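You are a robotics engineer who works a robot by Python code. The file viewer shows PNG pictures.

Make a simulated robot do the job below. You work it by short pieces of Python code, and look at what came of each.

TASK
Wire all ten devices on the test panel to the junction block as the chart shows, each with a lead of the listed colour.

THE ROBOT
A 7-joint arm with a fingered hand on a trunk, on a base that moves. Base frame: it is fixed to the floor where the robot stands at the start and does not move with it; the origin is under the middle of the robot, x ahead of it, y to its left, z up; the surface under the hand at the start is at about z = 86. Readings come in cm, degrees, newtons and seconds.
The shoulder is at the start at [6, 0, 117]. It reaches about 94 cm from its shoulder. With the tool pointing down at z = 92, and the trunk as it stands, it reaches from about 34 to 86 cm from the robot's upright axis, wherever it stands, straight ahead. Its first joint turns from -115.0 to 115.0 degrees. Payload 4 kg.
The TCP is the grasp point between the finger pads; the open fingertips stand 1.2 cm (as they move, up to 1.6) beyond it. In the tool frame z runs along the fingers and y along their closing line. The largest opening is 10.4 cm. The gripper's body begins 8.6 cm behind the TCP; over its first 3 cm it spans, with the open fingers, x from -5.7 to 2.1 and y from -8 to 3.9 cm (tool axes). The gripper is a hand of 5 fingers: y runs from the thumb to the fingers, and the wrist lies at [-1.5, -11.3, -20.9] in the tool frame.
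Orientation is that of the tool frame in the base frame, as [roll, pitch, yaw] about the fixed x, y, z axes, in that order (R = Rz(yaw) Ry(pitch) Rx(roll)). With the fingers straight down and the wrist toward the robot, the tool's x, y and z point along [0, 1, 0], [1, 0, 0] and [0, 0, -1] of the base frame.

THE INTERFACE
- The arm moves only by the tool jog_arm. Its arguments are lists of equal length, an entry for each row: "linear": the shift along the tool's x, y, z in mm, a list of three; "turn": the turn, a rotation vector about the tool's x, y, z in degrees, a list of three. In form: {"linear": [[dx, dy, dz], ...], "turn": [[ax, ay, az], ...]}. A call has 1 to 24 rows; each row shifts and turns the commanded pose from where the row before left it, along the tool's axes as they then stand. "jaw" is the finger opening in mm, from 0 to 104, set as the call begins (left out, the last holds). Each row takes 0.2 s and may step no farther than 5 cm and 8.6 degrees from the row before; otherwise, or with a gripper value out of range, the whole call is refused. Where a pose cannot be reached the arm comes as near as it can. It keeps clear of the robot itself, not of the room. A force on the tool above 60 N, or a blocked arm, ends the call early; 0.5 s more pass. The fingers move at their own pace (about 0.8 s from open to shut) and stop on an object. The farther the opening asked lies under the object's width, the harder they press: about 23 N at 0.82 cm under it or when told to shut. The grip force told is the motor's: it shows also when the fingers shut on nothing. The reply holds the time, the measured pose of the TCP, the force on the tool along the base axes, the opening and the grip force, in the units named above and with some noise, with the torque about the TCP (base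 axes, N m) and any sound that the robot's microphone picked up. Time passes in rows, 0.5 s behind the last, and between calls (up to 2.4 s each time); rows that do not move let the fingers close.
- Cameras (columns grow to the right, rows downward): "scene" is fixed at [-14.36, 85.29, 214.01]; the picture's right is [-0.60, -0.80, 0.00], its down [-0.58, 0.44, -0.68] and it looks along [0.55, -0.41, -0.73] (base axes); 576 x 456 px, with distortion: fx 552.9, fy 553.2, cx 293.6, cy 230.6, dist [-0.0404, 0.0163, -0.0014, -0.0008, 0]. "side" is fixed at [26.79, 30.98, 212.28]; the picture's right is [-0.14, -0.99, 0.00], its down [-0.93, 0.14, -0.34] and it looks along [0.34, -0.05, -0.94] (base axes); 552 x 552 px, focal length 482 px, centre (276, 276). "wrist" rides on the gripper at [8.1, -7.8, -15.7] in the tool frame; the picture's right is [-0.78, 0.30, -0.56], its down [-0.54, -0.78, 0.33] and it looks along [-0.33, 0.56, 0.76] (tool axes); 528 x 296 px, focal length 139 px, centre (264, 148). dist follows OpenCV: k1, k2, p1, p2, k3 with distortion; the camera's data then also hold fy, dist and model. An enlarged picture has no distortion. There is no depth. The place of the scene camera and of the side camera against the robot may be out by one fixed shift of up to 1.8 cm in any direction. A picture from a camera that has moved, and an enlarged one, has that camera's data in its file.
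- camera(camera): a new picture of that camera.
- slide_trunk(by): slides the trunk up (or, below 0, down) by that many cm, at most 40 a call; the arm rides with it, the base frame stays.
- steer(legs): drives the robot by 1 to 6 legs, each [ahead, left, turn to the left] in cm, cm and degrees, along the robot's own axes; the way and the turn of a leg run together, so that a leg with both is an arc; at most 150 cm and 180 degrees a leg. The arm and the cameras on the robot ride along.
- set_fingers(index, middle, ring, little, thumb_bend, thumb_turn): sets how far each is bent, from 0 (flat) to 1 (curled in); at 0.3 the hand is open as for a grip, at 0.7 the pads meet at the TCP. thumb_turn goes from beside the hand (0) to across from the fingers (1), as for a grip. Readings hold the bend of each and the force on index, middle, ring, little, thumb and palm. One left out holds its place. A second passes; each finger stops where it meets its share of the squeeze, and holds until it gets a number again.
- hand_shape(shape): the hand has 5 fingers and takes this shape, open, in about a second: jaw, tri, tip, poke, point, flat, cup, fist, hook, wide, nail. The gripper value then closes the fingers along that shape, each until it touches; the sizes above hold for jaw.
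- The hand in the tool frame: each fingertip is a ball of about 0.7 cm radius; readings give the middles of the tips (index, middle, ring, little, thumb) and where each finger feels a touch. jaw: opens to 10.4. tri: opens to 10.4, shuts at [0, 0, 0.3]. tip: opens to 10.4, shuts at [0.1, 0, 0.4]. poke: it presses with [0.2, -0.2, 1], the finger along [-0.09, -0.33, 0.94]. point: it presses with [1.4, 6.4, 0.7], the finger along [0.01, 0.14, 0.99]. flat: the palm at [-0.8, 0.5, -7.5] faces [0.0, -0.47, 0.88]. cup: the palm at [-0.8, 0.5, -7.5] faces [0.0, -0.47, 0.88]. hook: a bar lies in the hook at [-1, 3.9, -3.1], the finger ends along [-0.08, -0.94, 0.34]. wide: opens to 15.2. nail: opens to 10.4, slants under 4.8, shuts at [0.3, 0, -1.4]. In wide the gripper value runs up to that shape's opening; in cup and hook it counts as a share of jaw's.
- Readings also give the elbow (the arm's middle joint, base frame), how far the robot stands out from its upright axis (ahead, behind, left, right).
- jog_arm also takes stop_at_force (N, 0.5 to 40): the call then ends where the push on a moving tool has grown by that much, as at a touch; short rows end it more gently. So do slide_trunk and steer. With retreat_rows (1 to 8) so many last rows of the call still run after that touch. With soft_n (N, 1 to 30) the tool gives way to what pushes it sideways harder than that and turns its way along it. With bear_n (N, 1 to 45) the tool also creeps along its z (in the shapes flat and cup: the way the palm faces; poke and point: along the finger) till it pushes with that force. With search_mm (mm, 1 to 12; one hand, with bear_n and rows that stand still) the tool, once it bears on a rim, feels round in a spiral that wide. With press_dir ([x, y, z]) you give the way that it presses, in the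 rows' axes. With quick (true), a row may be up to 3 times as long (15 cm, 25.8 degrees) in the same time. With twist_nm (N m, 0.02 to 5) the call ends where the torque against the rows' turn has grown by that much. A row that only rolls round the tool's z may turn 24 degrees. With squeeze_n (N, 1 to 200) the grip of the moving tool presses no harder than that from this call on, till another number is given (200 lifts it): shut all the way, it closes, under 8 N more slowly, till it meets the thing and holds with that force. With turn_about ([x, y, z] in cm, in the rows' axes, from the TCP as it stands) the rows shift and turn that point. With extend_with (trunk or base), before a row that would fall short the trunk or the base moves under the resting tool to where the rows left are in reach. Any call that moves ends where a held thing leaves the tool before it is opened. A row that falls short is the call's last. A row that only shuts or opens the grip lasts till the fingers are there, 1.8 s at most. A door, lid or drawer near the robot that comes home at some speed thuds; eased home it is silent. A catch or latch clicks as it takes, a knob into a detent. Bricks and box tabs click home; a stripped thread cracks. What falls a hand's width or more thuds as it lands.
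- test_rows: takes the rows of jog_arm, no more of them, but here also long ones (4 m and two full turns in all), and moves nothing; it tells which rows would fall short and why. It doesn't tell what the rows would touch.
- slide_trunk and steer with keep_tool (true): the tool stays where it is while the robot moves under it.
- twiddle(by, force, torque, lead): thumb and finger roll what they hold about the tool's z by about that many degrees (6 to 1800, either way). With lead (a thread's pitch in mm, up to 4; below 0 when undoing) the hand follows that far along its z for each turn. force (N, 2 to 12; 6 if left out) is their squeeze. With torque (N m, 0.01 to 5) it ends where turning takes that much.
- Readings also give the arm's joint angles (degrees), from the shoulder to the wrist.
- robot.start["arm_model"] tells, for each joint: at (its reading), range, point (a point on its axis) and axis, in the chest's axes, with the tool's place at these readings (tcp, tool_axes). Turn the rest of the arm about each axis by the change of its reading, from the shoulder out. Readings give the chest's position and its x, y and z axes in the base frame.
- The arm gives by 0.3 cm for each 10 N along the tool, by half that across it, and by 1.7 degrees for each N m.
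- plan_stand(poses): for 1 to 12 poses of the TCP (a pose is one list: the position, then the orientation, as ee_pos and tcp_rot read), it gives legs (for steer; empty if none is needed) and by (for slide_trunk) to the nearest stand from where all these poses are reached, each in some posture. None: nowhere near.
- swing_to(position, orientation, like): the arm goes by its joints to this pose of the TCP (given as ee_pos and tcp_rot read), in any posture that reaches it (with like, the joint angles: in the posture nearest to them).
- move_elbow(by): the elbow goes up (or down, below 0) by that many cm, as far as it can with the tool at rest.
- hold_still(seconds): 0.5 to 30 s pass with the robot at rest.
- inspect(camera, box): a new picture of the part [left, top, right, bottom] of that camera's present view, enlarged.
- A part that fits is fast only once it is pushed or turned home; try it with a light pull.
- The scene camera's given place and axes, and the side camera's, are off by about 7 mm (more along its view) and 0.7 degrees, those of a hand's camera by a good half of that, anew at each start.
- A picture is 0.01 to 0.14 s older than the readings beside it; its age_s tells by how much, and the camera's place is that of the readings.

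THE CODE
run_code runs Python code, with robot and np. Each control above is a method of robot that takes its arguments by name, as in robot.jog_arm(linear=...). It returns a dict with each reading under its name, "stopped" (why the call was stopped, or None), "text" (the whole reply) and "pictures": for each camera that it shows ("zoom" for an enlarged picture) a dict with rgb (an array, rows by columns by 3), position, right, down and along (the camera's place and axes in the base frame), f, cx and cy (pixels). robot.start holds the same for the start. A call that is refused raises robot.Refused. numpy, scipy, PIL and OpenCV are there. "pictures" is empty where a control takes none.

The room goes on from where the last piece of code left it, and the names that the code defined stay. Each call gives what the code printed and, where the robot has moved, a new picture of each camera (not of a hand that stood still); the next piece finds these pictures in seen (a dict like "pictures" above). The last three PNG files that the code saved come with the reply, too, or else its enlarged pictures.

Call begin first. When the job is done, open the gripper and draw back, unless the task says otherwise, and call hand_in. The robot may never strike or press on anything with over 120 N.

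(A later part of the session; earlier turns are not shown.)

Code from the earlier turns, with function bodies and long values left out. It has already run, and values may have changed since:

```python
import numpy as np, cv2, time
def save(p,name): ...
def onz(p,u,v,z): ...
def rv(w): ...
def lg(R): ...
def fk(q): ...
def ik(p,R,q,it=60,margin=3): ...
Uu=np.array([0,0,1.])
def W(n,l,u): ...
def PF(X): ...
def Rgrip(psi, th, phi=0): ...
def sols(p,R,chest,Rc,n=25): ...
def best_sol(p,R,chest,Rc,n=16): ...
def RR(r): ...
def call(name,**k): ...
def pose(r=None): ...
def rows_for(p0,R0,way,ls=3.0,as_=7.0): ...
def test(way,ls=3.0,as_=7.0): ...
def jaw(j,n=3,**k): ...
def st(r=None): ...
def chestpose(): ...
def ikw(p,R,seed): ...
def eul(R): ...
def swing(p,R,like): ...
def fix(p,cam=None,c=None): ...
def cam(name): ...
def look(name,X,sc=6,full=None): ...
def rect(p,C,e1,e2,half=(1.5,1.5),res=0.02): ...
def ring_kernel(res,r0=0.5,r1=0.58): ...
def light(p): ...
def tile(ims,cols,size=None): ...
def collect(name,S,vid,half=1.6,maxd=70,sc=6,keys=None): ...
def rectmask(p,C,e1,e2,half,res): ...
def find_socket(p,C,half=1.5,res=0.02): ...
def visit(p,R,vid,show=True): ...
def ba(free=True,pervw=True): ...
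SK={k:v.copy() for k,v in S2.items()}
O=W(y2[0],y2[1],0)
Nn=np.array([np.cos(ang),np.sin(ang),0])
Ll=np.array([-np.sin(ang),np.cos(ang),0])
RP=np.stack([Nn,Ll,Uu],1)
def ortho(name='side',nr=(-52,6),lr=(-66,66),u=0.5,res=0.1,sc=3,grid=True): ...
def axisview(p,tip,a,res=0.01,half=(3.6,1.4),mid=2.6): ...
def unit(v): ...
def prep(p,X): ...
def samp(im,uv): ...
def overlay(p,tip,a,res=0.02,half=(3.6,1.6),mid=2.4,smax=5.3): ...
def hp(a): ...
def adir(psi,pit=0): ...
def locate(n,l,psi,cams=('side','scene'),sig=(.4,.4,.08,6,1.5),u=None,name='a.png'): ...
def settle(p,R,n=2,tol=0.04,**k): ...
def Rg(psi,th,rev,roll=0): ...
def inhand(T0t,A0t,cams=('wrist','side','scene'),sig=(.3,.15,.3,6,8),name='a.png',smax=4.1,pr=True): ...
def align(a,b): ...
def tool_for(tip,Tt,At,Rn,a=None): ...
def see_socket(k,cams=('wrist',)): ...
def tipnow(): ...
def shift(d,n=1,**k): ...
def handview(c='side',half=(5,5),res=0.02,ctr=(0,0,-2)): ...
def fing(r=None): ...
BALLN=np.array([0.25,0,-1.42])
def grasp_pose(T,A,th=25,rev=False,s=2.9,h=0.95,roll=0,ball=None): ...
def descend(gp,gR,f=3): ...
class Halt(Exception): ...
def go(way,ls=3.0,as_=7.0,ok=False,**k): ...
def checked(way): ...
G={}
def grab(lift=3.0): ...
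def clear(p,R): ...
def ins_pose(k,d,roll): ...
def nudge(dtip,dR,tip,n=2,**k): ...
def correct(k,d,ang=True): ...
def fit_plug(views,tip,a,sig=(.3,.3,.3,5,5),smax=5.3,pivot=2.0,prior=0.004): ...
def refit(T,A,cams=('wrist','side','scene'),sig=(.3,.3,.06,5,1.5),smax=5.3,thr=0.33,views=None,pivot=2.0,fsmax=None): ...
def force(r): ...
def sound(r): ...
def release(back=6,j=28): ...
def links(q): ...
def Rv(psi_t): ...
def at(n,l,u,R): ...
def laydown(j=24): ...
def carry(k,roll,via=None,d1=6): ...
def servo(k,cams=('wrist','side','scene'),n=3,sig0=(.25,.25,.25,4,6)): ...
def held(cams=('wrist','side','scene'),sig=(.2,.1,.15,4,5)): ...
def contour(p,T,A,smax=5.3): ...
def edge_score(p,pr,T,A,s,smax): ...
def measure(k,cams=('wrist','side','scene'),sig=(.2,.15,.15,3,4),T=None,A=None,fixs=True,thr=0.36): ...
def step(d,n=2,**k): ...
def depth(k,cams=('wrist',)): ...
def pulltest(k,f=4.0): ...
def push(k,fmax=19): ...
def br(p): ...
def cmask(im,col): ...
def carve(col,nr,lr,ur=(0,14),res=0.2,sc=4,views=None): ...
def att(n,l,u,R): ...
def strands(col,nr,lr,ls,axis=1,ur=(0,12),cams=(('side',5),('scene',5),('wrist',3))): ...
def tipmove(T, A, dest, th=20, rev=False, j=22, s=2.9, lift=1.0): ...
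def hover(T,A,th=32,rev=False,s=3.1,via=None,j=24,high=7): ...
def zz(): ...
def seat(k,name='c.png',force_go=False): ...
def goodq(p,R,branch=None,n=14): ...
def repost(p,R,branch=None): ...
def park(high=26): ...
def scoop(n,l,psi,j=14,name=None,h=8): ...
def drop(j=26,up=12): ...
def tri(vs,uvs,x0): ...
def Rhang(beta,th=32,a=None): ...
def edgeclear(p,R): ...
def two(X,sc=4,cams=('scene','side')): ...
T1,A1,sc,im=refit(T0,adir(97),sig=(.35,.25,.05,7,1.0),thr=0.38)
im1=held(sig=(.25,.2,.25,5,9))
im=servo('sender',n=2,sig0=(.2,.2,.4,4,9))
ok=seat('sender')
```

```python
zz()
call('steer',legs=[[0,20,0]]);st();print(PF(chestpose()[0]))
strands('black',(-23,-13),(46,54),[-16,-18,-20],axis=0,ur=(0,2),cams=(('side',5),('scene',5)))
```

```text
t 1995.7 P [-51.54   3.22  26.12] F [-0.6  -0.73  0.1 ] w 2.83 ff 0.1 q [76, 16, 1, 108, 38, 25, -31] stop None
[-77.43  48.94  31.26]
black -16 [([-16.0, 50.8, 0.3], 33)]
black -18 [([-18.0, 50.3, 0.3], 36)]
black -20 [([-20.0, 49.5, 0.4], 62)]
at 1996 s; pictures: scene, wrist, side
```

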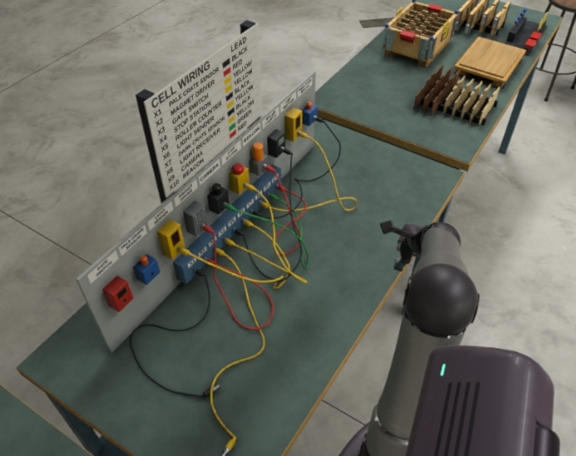

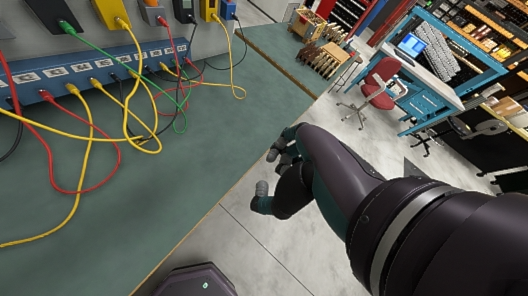

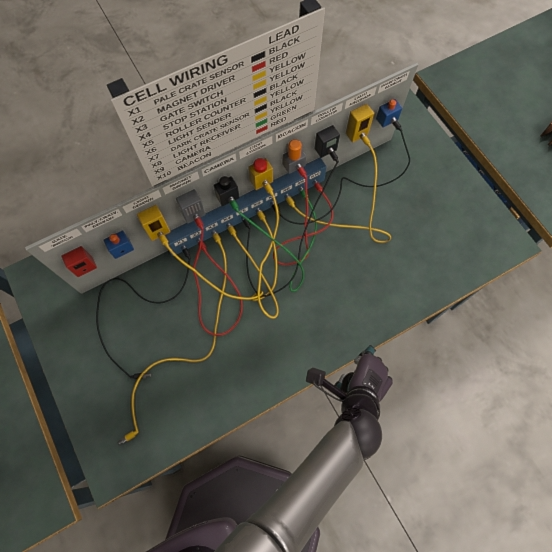

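```python
zz()
t0=at(-22,50,15,Rg(15,22,False));repost(t0[0],t0[1],-1)
im=scoop(-18.0,50.3,17)
go(checked([at(-13.5,52,3,Rgrip(28,0)),at(-12,50.5,10,Rgrip(50,0))]),ls=1.0,as_=4);call('hold_still',seconds=1.5);st()
save(im,'a.png');save(two(W(-15,46,4),4),'b.png')
```

```text
t 2000.2 P [-21.68  50.12  13.45] F [-0.22 -0.02 -1.  ] w 2.83 ff 0.1 q [-14, 32, 2, 112, 106, -39, -21] stop None
t 2006.9 P [-18.2   50.06  -0.56] F [-0.53 -0.55  0.8 ] w 1.45 ff 0.0 q [-10, 59, 7, 86, 119, -50, -48] stop stopped in row 8: the force on the tool changed by as much as was asked; the commanded pose now lies on the row's line, as far along as the tool got
  t 2010.1 ff 9.8 [1.7, 0.1, 0.0, 0.1, 1.2, 0.0] tips [0.6, 0.18, -1.44] [0.29, -1.19, -1.41] touch [1.03, 0.52, -0.71] [0.06, -0.68, -0.7] 
  t 2011.2 ff 10.2 [0.0, 0.0, 0.0, 0.1, 0.1, 0.1] tips [0.49, 0.35, -1.32] [0.29, -1.19, -1.41] touch None None 
t 2015.9 P [-12.14  50.14   8.57] F [-0.02 -0.02 -0.28] w 0.01 ff 10.8 q [-1, 48, 11, 89, 110, -36, -77] stop None
at 2016 s; pictures: scene, wrist, side, a.png, b.png
```

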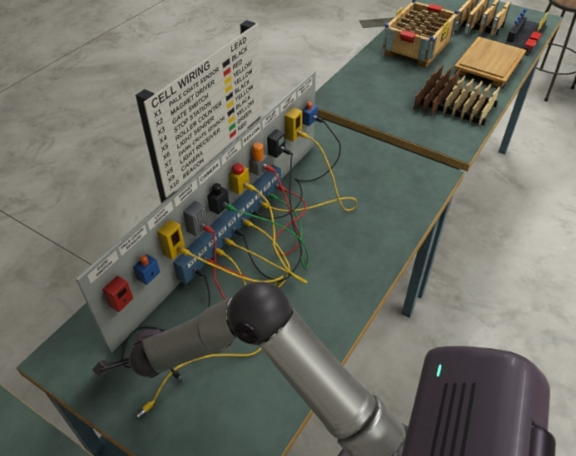

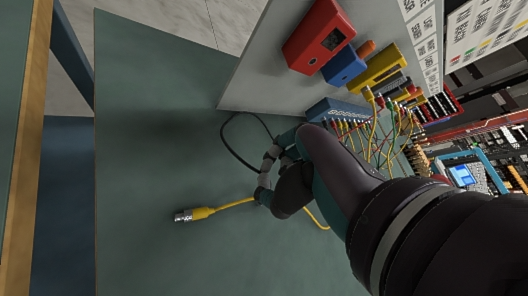

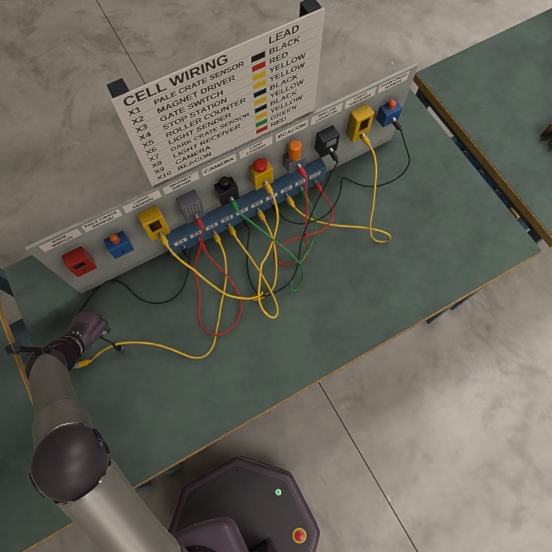

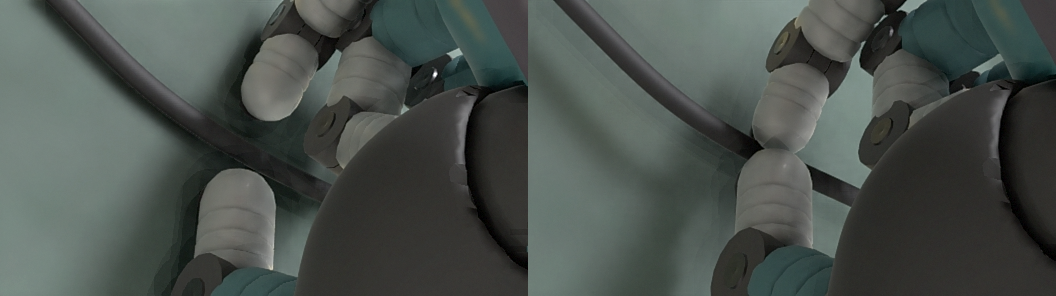

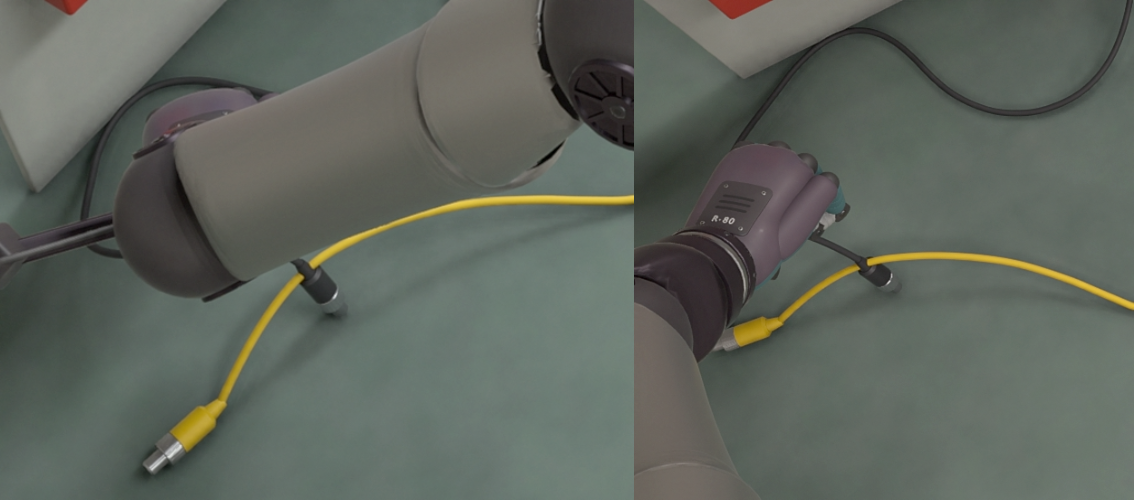

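```python
zz()
go(checked([at(-12,49,14,Rgrip(50,25)),at(-10,48,15,Rgrip(50,35))]),ls=1.0,as_=4);call('hold_still',seconds=1.5);st()
save(two(W(-15,46,4),4),'b.png')
```

```text
t 2020.4 P [-9.64 48.66 13.64] F [ 0.03 -0.06  0.07] w 0.01 ff 10.4 q [24, 45, 27, 101, 41, -16, -6] stop None
at 2020 s; pictures: scene, wrist, side, b.png
```

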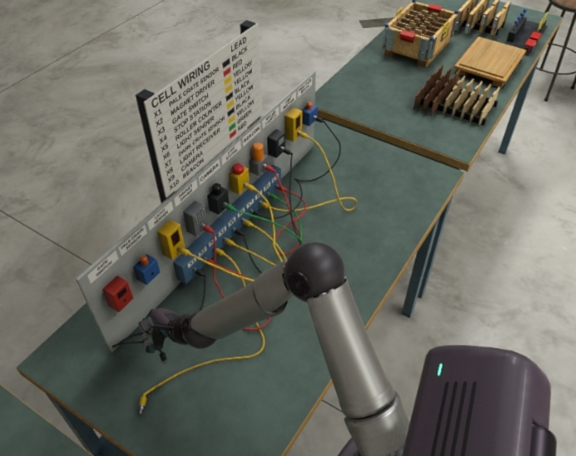

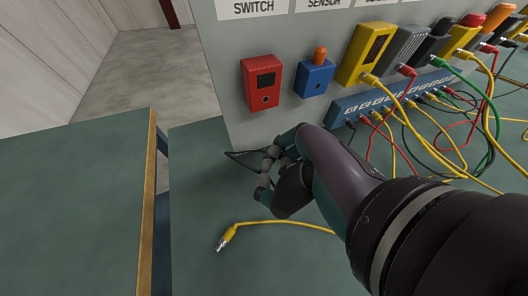

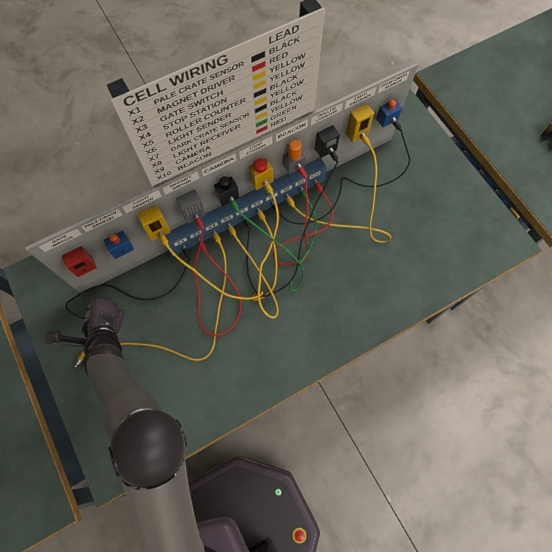

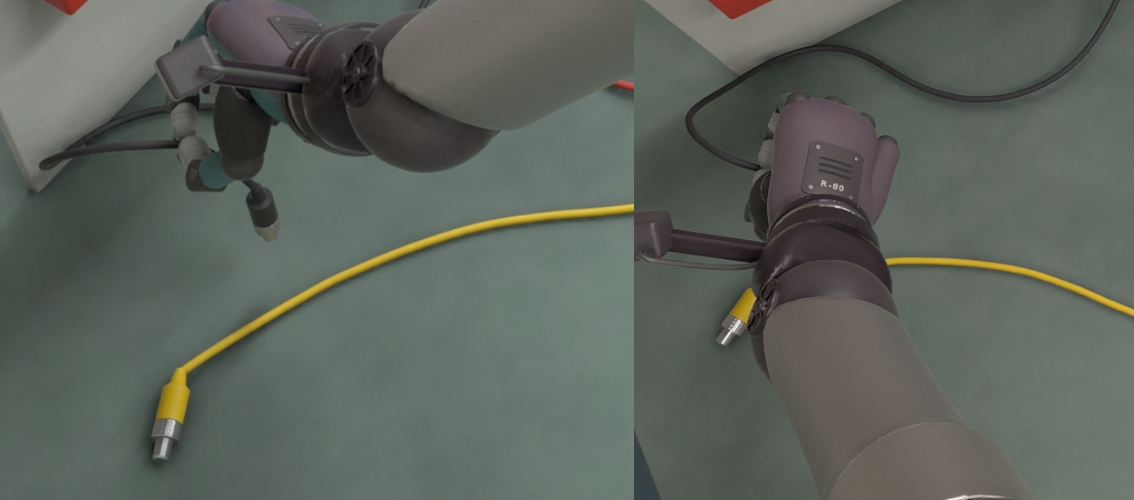

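```python
zz()
Rr=Rgrip(25,0)
go(checked([at(-18,46,15,Rgrip(35,30)),at(-26,45,12,Rgrip(25,12)),at(-27,45,10,Rr)]),ls=1.2,as_=4);call('hold_still',seconds=1.5);st()
im1=two(W(-32,44,4),5)
d=-np.array([np.cos(np.radians(-72)),np.sin(np.radians(-72))])
go(checked([at(-27+k*d[0],45+k*d[1],u,Rr) for k,u in ((0,7.6),(2.1,5.6),(4.2,3.4),(5.2,2.0))]),ls=0.5);st()
im2=two(W(-32,44,4),5)
drop(up=9)
save(np.vstack([im1,im2]),'a.png');save(two(W(-32,44,4),4),'b.png')
```

```text
t 2026.1 P [-27.32  44.93   8.68] F [ 0.21 -0.06 -0.14] w 0.01 ff 10.1 q [6, 37, 19, 114, 104, -48, -46] stop None
t 2031.0 P [-28.6   49.84   0.61] F [-0.58 -0.96 -0.7 ] w 0.01 ff 9.9 q [-2, 50, 17, 112, 97, -49, -29] stop None
at 2038 s; pictures: scene, wrist, side, a.png, b.png
```

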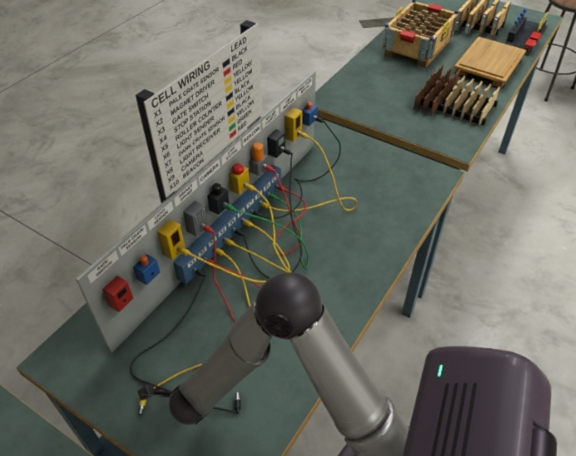

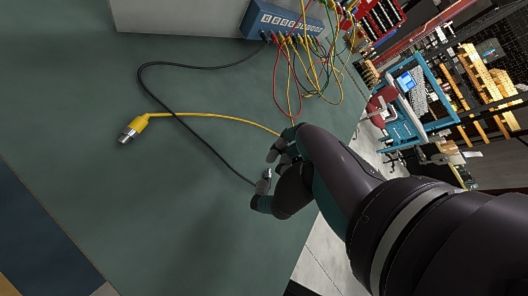

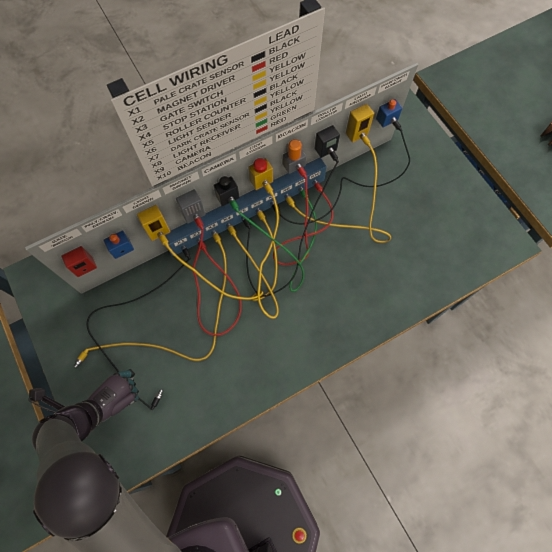

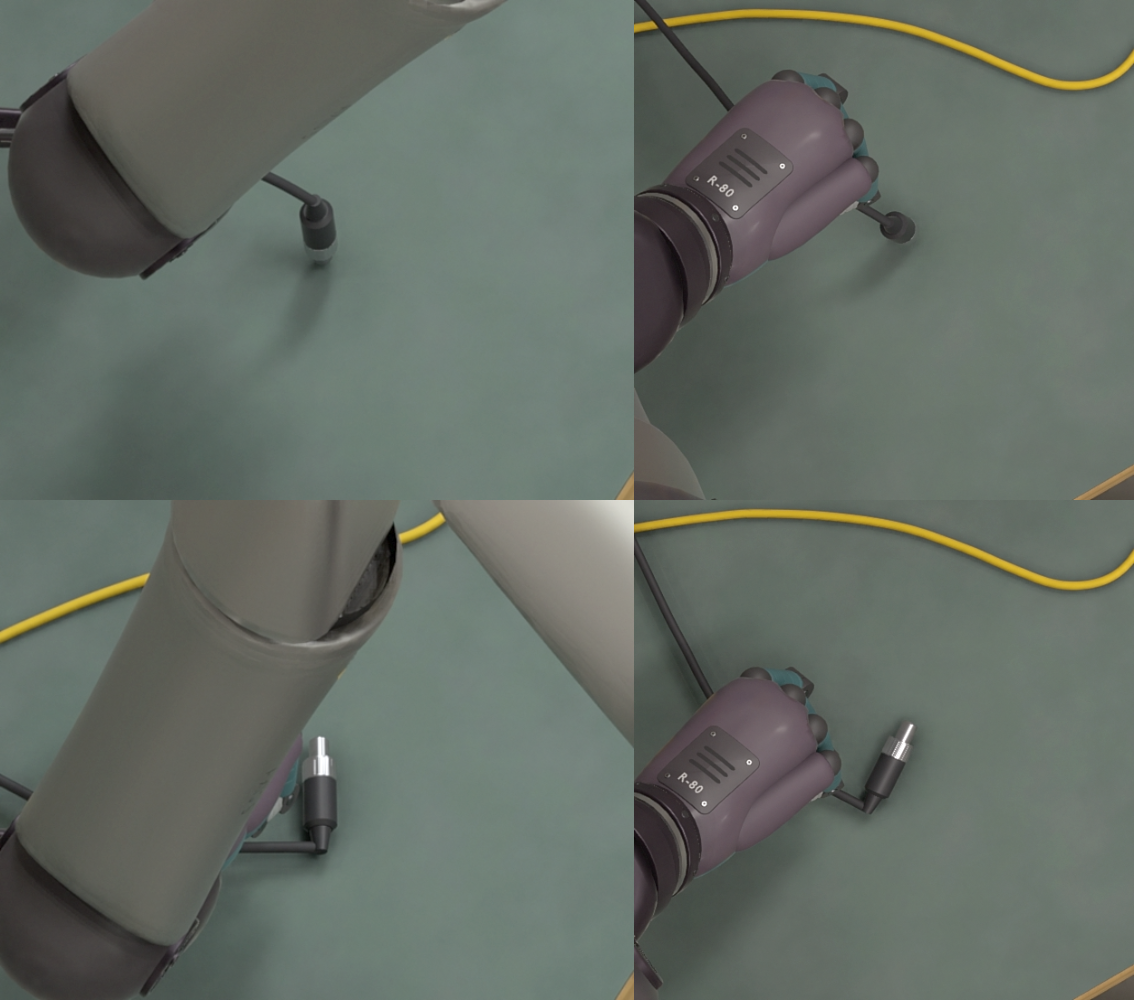

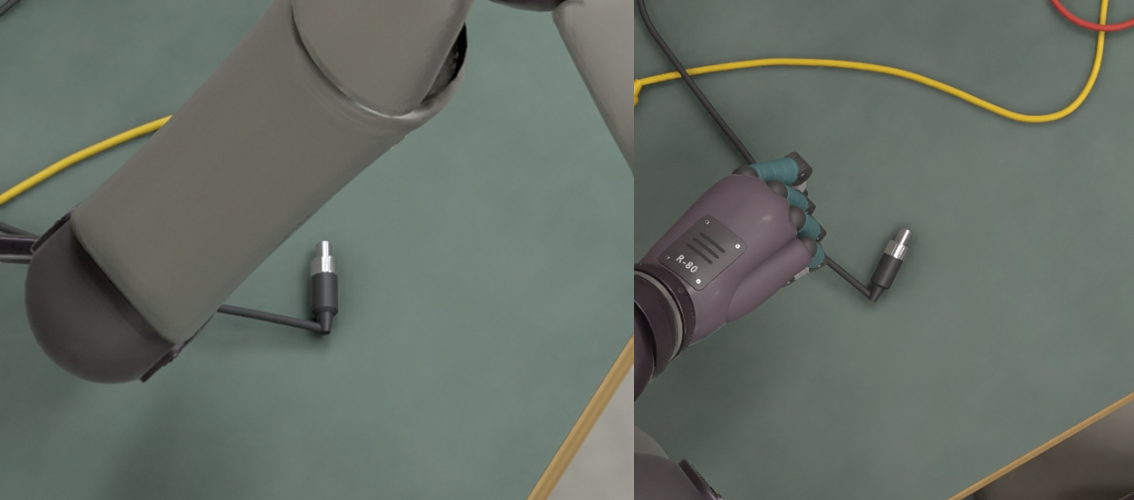

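```python
zz()
go(checked([at(-28,54,14,Rg(0,20,False))]))
save(ortho(nr=(-42,-22),lr=(34,56),res=0.04),'z.png')
T,A,im=locate(-31.0,42.0,-55,name=None,sig=(.7,.7,.08,7,1.5))
save(im,'a.png')
```

```text
plug [-30.56  42.68   0.59] (-53.5, -0.1) [0.37, 0.2]
at 2039 s; pictures: scene, wrist, side, z.png, a.png
```

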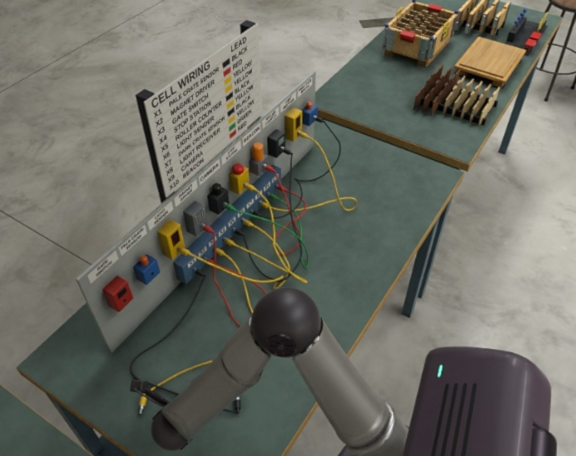

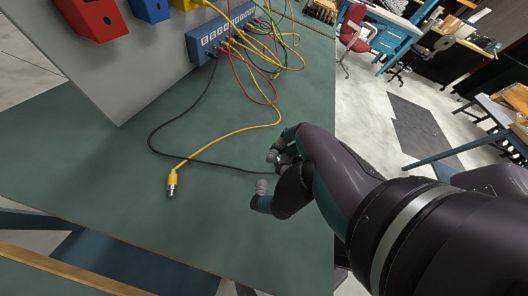

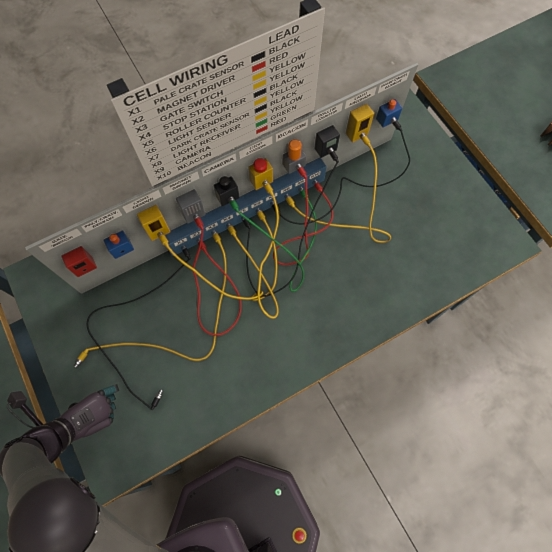

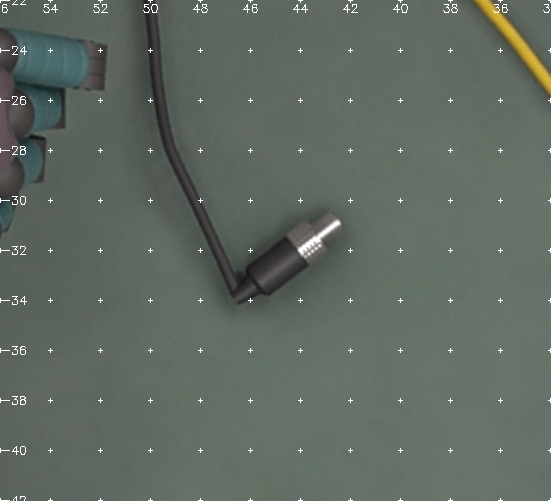

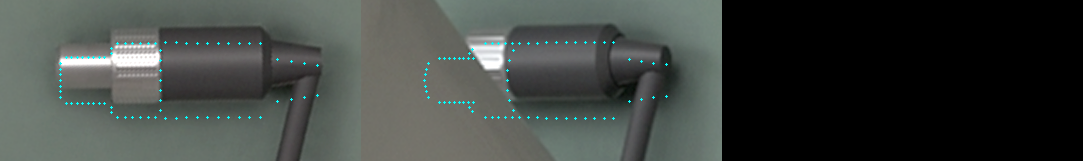

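```python
zz()
T,A,im=locate(-30.85,42.5,-53,cams=('side',),name=None,sig=(.15,.12,.04,3,1.0))
im2=hover(T,A,s=3.05,j=24,high=7)
C=G['T']-3.05*G['A'];A2=adir(hp(G['A'])[0]-7);G['T'],G['A']=C+3.05*A2,A2
save(np.vstack([im,im2]),'a.png')
im3=grab(3);im3=held(sig=(.2,.2,.2,6,5))
save(np.vstack([im,im2,im3]),'a.png')
```

```text
plug [-30.78  42.51   0.61] (-51.9, -0.2) [0.43]
t 2042.6 P [-32.38  44.52   1.88] F [-0.44 -0.23 -0.26] w 2.4 ff 0.0 q [-9, 56, 11, 102, 128, -67, 30] stop None
plug [-30.77  42.51   0.64] (-51.4, 0.0) {'wrist': 0.37, 'side': 0.4, 'scene': 0.09} moved [ 0.01 -0.01  0.02]
down 0.18 [0.0, 1.7, 0.0, 0.1, 0.0, 0.0] [None, [-1.11, 0.31, -2.27], None, None, None]
  t 2049.2 ff 22.0 [16.3, 0.0, 0.0, 0.0, 17.2, 0.0] tips [0.29, 1.0, -1.38] [0.29, -1.37, -1.5] touch [0.18, 0.63, -1.06] [0.42, -0.92, -0.95] 
  t 2050.9 ff 13.3 [11.7, 0.0, 0.0, 0.0, 11.5, 0.0] tips [0.29, 1.0, -1.38] [0.29, -1.37, -1.5] touch [0.08, 0.56, -0.98] [0.2, -0.93, -1.08] 
held [-30.94  42.26   3.4 ] (-56.4, 0.6) {'wrist': 0.4, 'side': 0.31, 'scene': 0.32} tool [ 2.56 -0.19  0.66] [ 0.85 -0.04  0.52] pinch [-0.04 -0.07 -0.93]
held [-30.95  42.23   3.35] (-56.1, 1.0) {'wrist': 0.4, 'side': 0.32, 'scene': 0.32} tool [ 2.54 -0.17  0.71] [ 0.86 -0.04  0.52] pinch [-0.07 -0.03 -0.86]
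at 2051 s; pictures: scene, wrist, side, a.png
```

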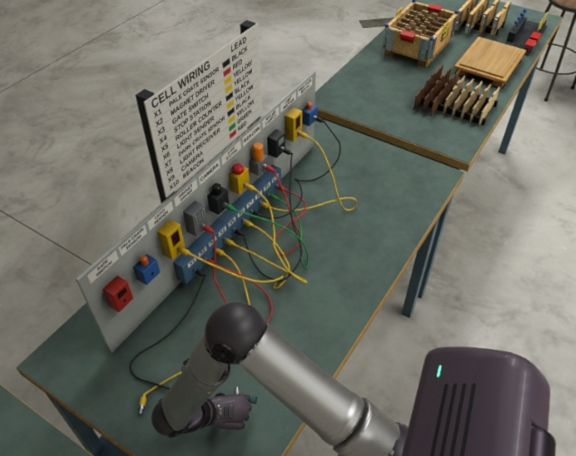

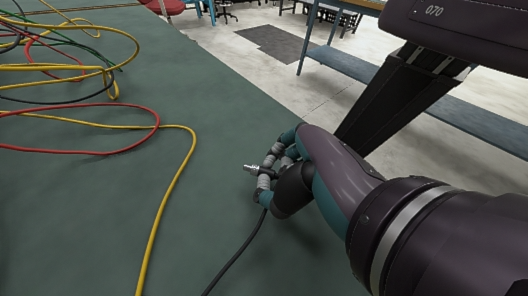

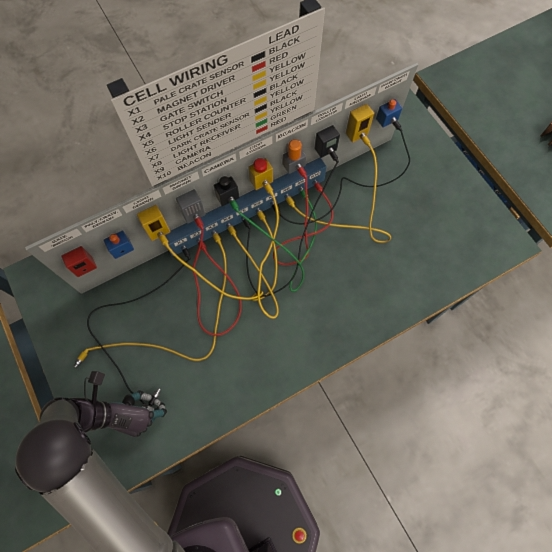

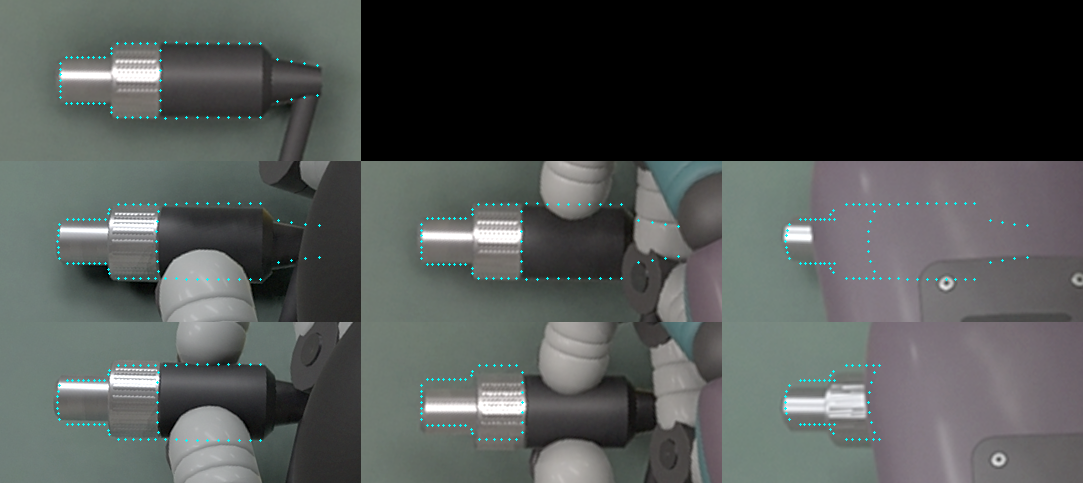

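```python
zz()
p,R=pose();r=go((p-3.6*Uu,R),ls=0.4,stop_at_force=3,ok=True);st()
jaw(22,3,squeeze_n=200);shift([0,0,0.6],2);p,R=pose()
T0=W(-30.95,42.25,0.66)
T1,A1,sc,im=refit(T0,adir(-55),sig=(.25,.2,.05,5,1.0),thr=0.36,smax=4.1);print(PF(T1),hp(A1),sc)
C=T1-3.15*A1;A2=adir(hp(A1)[0]-3);G.update(T=C+3.15*A2,A=A2,th=27,rev=False,s=3.15)
im3=grab(3)
save(np.vstack([im,im3]),'a.png')
```

```text
t 2053.3 P [-32.29  44.39  -0.13] F [-0.45  0.49  0.7 ] w 0.62 ff 18.8 q [-8, 60, 11, 98, 131, -69, 32] stop stopped in row 9: the force on the tool changed by as much as was asked; the commanded pose now lies on the row's line, as far along as the tool got
[-30.78  42.36   0.6 ] (-57.3, -0.3) {'wrist': 0.39, 'side': 0.44, 'scene': 0.15}
down -0.15 [0.3, 0.8, 0.1, 0.1, 1.4, 0.0] [[-0.21, 2.05, -0.78], [-1.04, 0.47, -2.42], None, None, [-0.2, -2.1, -0.69]]
  t 2061.0 ff 11.0 [13.6, 0.0, 0.1, 0.1, 16.5, 0.0] tips [0.96, 1.01, -1.4] [0.3, -1.37, -1.57] touch [0.74, 0.58, -1.35] [0.44, -1.05, -1.4] 
  t 2062.5 ff 10.0 [11.8, 0.0, 0.0, 0.0, 12.0, 0.0] tips [0.46, 0.94, -1.3] [0.19, -1.27, -1.51] touch [0.27, 0.64, -1.33] [0.32, -0.86, -1.54] 
held [-30.67  42.44   3.5 ] (-53.8, 0.3) {'wrist': 0.43, 'side': 0.27, 'scene': 0.13} tool [ 3.07 -0.37  0.06] [ 0.89 -0.12  0.44] pinch [ 0.26  0.   -1.33]
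at 2062 s; pictures: scene, wrist, side, a.png
```

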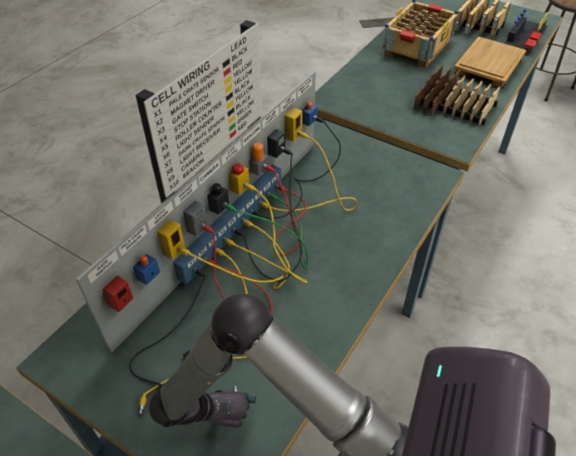

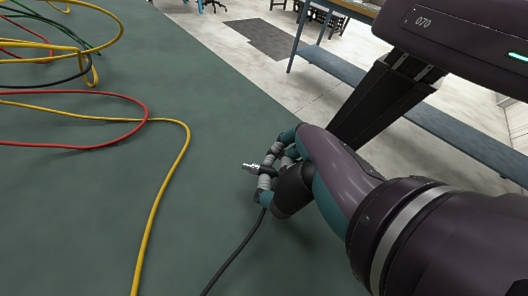

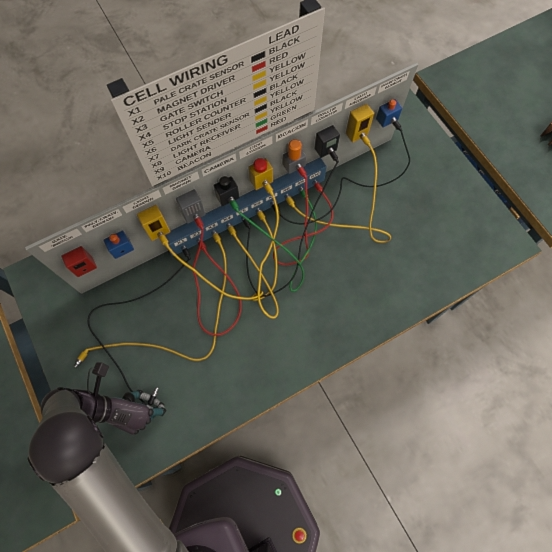

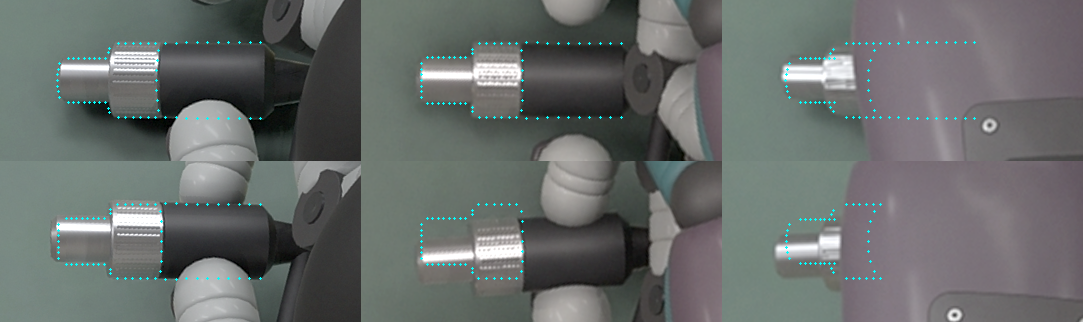

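```python
zz()
go(checked([at(-34,42,14,Rg(-42,28,False)),at(-28,36,21,Rg(-12,28,False)),at(-20,35,20,Rg(-6,28,False,-8))]),ls=2,as_=6);call('hold_still',seconds=0.5);st();fing()
G['Tt']=G['Tt']+np.array([0.05,-0.2,-0.2]);im0=held(sig=(.25,.25,.3,6,8))
carry('pale',-20,d1=6)
im=servo('pale',n=2,sig0=(.2,.2,.3,4,7))
save(np.vstack([im0,im]),'b.png');print(clear(pose()[0]+2.2*Nn,pose()[1]))
```

```text
t 2067.5 P [-19.36  34.89  18.81] F [-0.16 -0.51 -0.4 ] w 0.73 ff 9.9 q [8, 33, 12, 105, 100, -55, -18] stop None
  t 2067.5 ff 9.9 [11.0, 0.1, 0.0, 0.0, 10.9, 0.0] tips [0.46, 0.94, -1.3] [0.19, -1.27, -1.51] touch [0.26, 0.62, -1.29] [0.27, -0.82, -1.52] 
held [-16.57  35.37  20.52] (4.1, 5.7) {'wrist': 0.42, 'side': 0.36, 'scene': 0.31} tool [ 3.25 -0.51 -0.32] [ 0.92 -0.16  0.35] pinch [ 0.34 -0.   -1.42]
clear at seat (16.0, -0.7)
t 2070.6 P [-4.59 33.79 16.99] F [-0.32 -0.44 -0.27] w 0.73 ff 10.3 q [1, 60, 10, 63, 103, -72, -37] stop None
  t 2070.6 ff 10.3 [10.9, 0.0, 0.0, 0.0, 11.0, 0.0] tips [0.46, 0.94, -1.3] [0.19, -1.27, -1.51] touch [0.31, 0.62, -1.29] [0.35, -0.79, -1.55] 
elbow [-41.2   47.87  48.95]
meas pale [-1.57  0.16  0.15] (-2.1, -1.4) {'wrist': 0.46, 'side': 0.47, 'scene': 0.13} {'side': 0.0, 'scene': 0.0} tool [ 3.29 -0.63 -0.32] [ 0.91 -0.14  0.39]
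meas pale [-0.72 -0.07 -0.03] (-0.1, 0.2) {'wrist': 0.44, 'side': 0.61, 'scene': 0.1} {'side': 0.0, 'scene': 0.01} tool [ 3.24 -0.53 -0.2 ] [ 0.91 -0.13  0.38]
meas pale [-0.68 -0.05 -0.01] (0.4, 0.5) {'wrist': 0.45, 'side': 0.61, 'scene': 0.09} {'side': 0.0} tool [ 3.24 -0.54 -0.2 ] [ 0.92 -0.14  0.38]
(16.0, 0.1)
at 2073 s; pictures: scene, wrist, side, b.png
```

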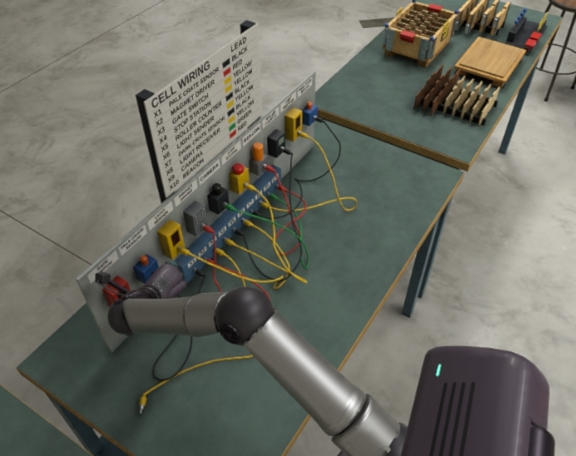

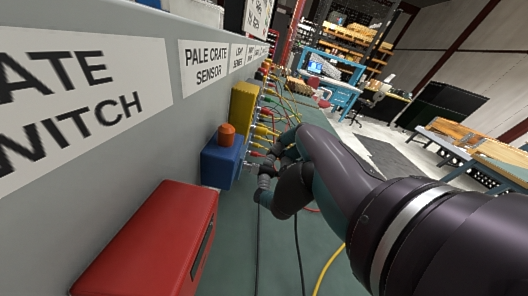

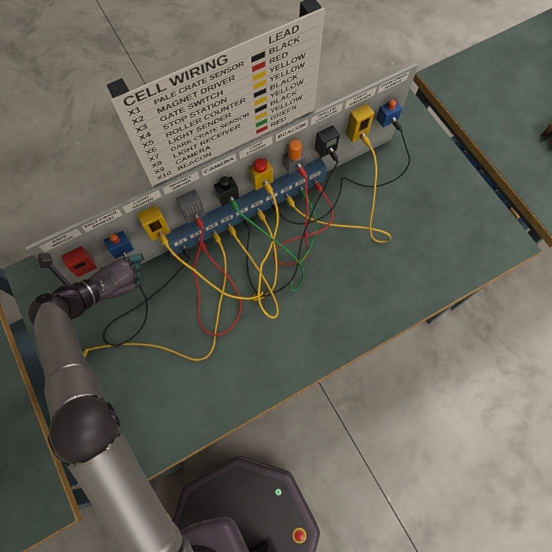

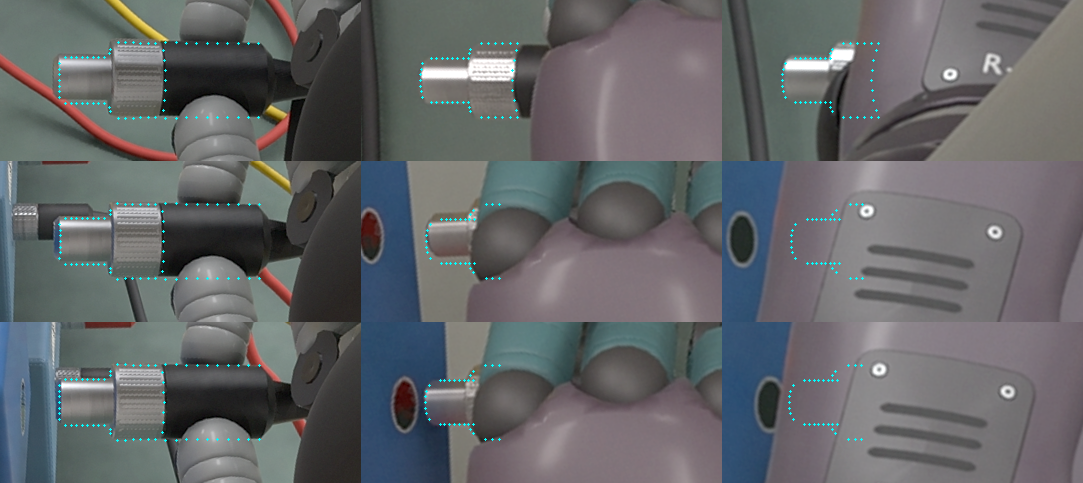

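```python
zz()
dR=rv(Uu*np.radians(1.8))@rv(-Ll*np.radians(1.5))
nudge(np.zeros(3),dR,G['Tw']);G['Aw']=dR@G['Aw'];call('hold_still',seconds=0.5)
im=measure('pale',('wrist','side'),sig=(.08,.08,.08,1.5,1.5),T=G['Tw'],A=G['Aw'])
ok=seat('pale')
if ok:
    go(checked([(W(-20,38,31),Rg(0,32,False))]))
    park()
    save(ortho(nr=(-52,10),lr=(-10,72),res=0.07),'z.png')
```

```text
meas pale [-0.66 -0.09 -0.02] (2.9, 1.6) {'wrist': 0.37, 'side': 0.6} {'side': 0.0} tool [ 3.22 -0.68 -0.35] [ 0.91 -0.15  0.38]
clear (15.9, 0.6) cam [ 0.34 47.48 31.37]
push -0.15:0.1 0.10:0.3 0.35:2.8 0.60:3.7 0.85:6.6 1.10:11.3 1.35:12.2 1.53:14.8 1.71:17.4 1.89:18.4 2.07:20.7 lat [ 0.86 -1.44]
  t 2082.6 ff 23.0 [20.3, 0.0, 0.1, 0.1, 23.1, 0.0] tips [0.38, 0.88, -1.37] [-0.21, -1.13, -1.69] touch [0.32, 0.75, -1.34] [-0.16, -0.61, -1.52] 
pull -0.50:-11.3 -0.50:-1.3 -0.26:3.6 -0.08:3.2 -0.08:0.1 -0.21:-0.0
at 2089 s; pictures: scene, wrist, side, c.png
```

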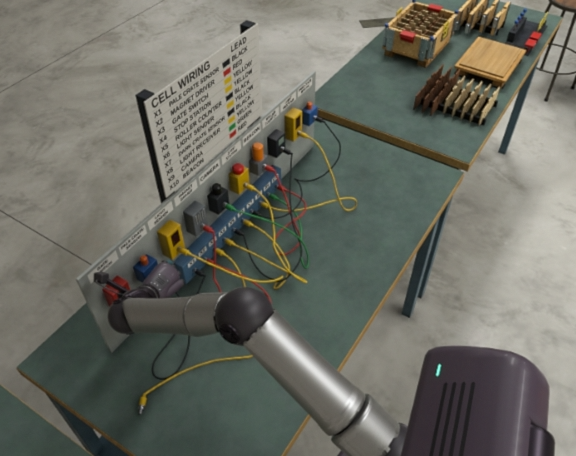

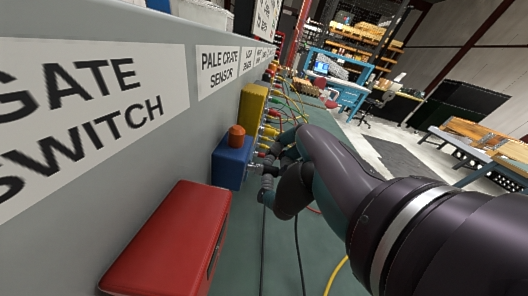

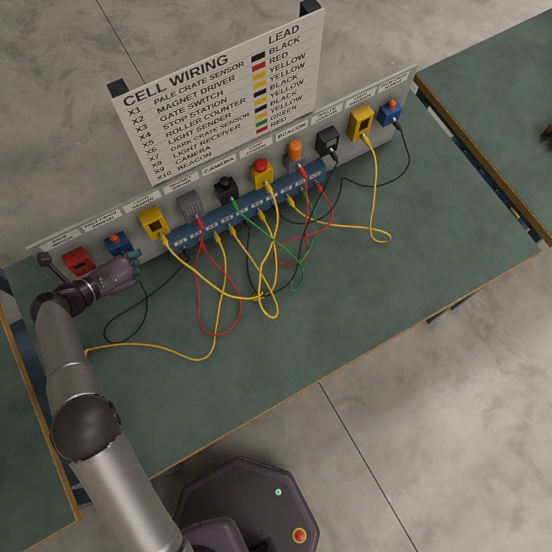

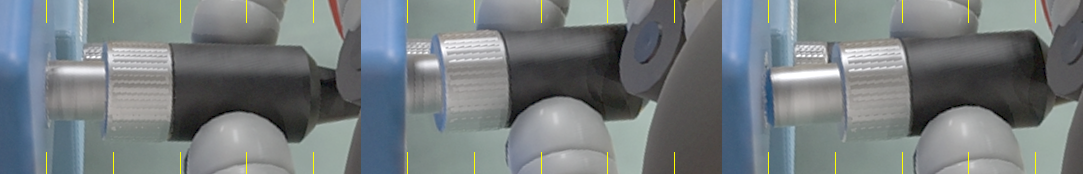

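```python
zz()
shift([-0.9,0,0],3);call('hold_still',seconds=0.6);st();fing()
im=measure('pale',('wrist','side'),sig=(.3,.25,.3,6,8))
im2=measure('pale',('wrist','side'),sig=(.1,.1,.1,2,3),T=G['Tw'],A=G['Aw'])
save(np.vstack([im,im2]),'b.png');print(clear(*ins_pose('pale',-1.5,-20)))
```

```text
t 2090.5 P [-3.38 33.59 16.89] F [-0.17 -0.32 -0.13] w 0.64 ff 10.1 q [2, 59, 9, 65, 100, -67, -34] stop None
  t 2090.5 ff 10.1 [10.9, 0.0, 0.1, 0.0, 10.9, 0.0] tips [0.44, 0.92, -1.33] [-0.08, -1.23, -1.58] touch [0.37, 0.68, -1.26] [0.0, -0.67, -1.64] 
meas pale [-1.    0.07 -0.07] (4.9, -2.4) {'wrist': 0.44, 'side': 0.56} {'side': 0.0} tool [ 2.71 -0.55 -0.28] [ 0.88 -0.2   0.42]
meas pale [-1.    0.07 -0.07] (5.1, -2.4) {'wrist': 0.45, 'side': 0.56} {'side': 0.0} tool [ 2.7  -0.55 -0.28] [ 0.88 -0.21  0.42]
(16.0, -0.2)
at 2091 s; pictures: scene, wrist, side, b.png
```

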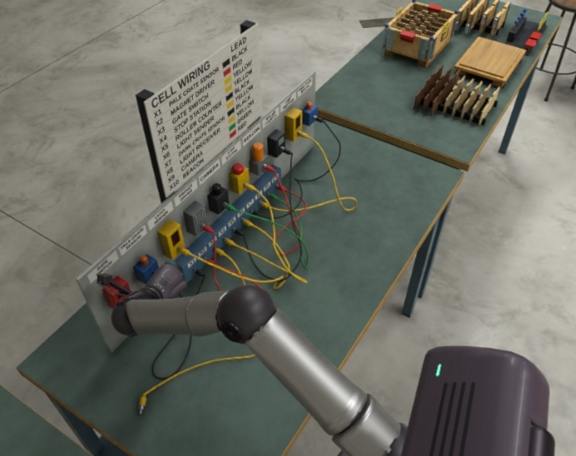

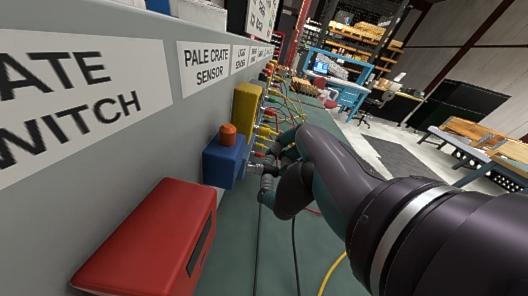

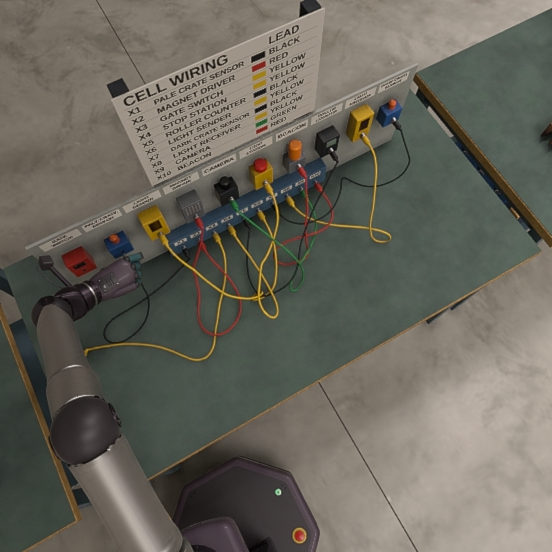

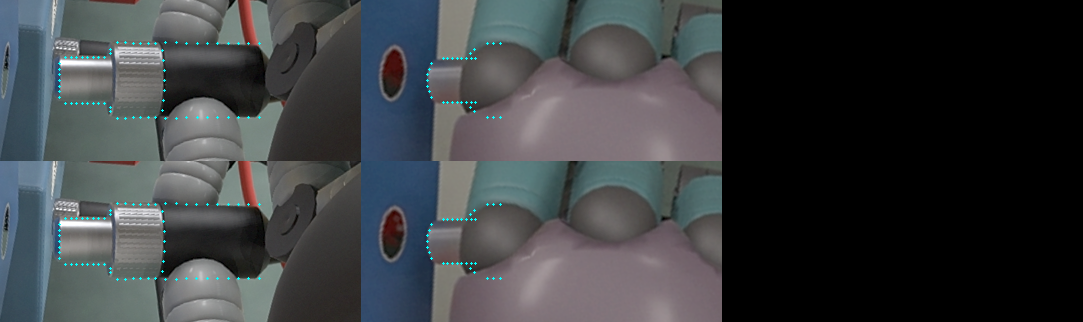

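```python
zz()
Rr=Rg(-75,28,False)
go(checked([at(-12,36,19,Rg(0,28,False,-10)),at(-26,37,16,Rg(-35,28,False)),at(-33,37,7,Rg(-70,28,False)),at(-33,36,2.4,Rr)]),ls=2,as_=6);st();fing()
r=go(at(-33,36,0.5,Rr),ls=0.3,stop_at_force=3,ok=True);print('ball u',PF(pose()[0]+pose()[1]@BALLN))
p,R=pose();T0=p+R@G['Tt'];T0[2]=O[2]+0.66;A0=adir(hp(R@G['At'])[0])
jaw(23,3,squeeze_n=200);shift([0,0,0.6],2)
T1,A1,sc,im=refit(T0,A0,sig=(.3,.3,.05,8,1.0),thr=0.36,smax=4.1);print(PF(T1),hp(A1),sc)
save(im,'a.png')
```

```text
t 2095.5 P [-32.83  35.53   0.95] F [ 0.27  0.43 -0.4 ] w 0.65 ff 10.1 q [6, 59, 9, 93, 138, -70, 24] stop None
  t 2095.5 ff 10.1 [11.3, 0.1, 0.0, 0.0, 11.1, 0.1] tips [0.44, 0.92, -1.33] [0.08, -1.2, -1.64] touch [0.46, 0.66, -1.31] [0.31, -0.78, -1.55] 
ball u [-32.9   36.14   1.09]
[-31.54  33.27   0.68] (-73.8, 0.0) {'wrist': 0.42, 'side': 0.39, 'scene': 0.1}
at 2100 s; pictures: scene, wrist, side, a.png
```

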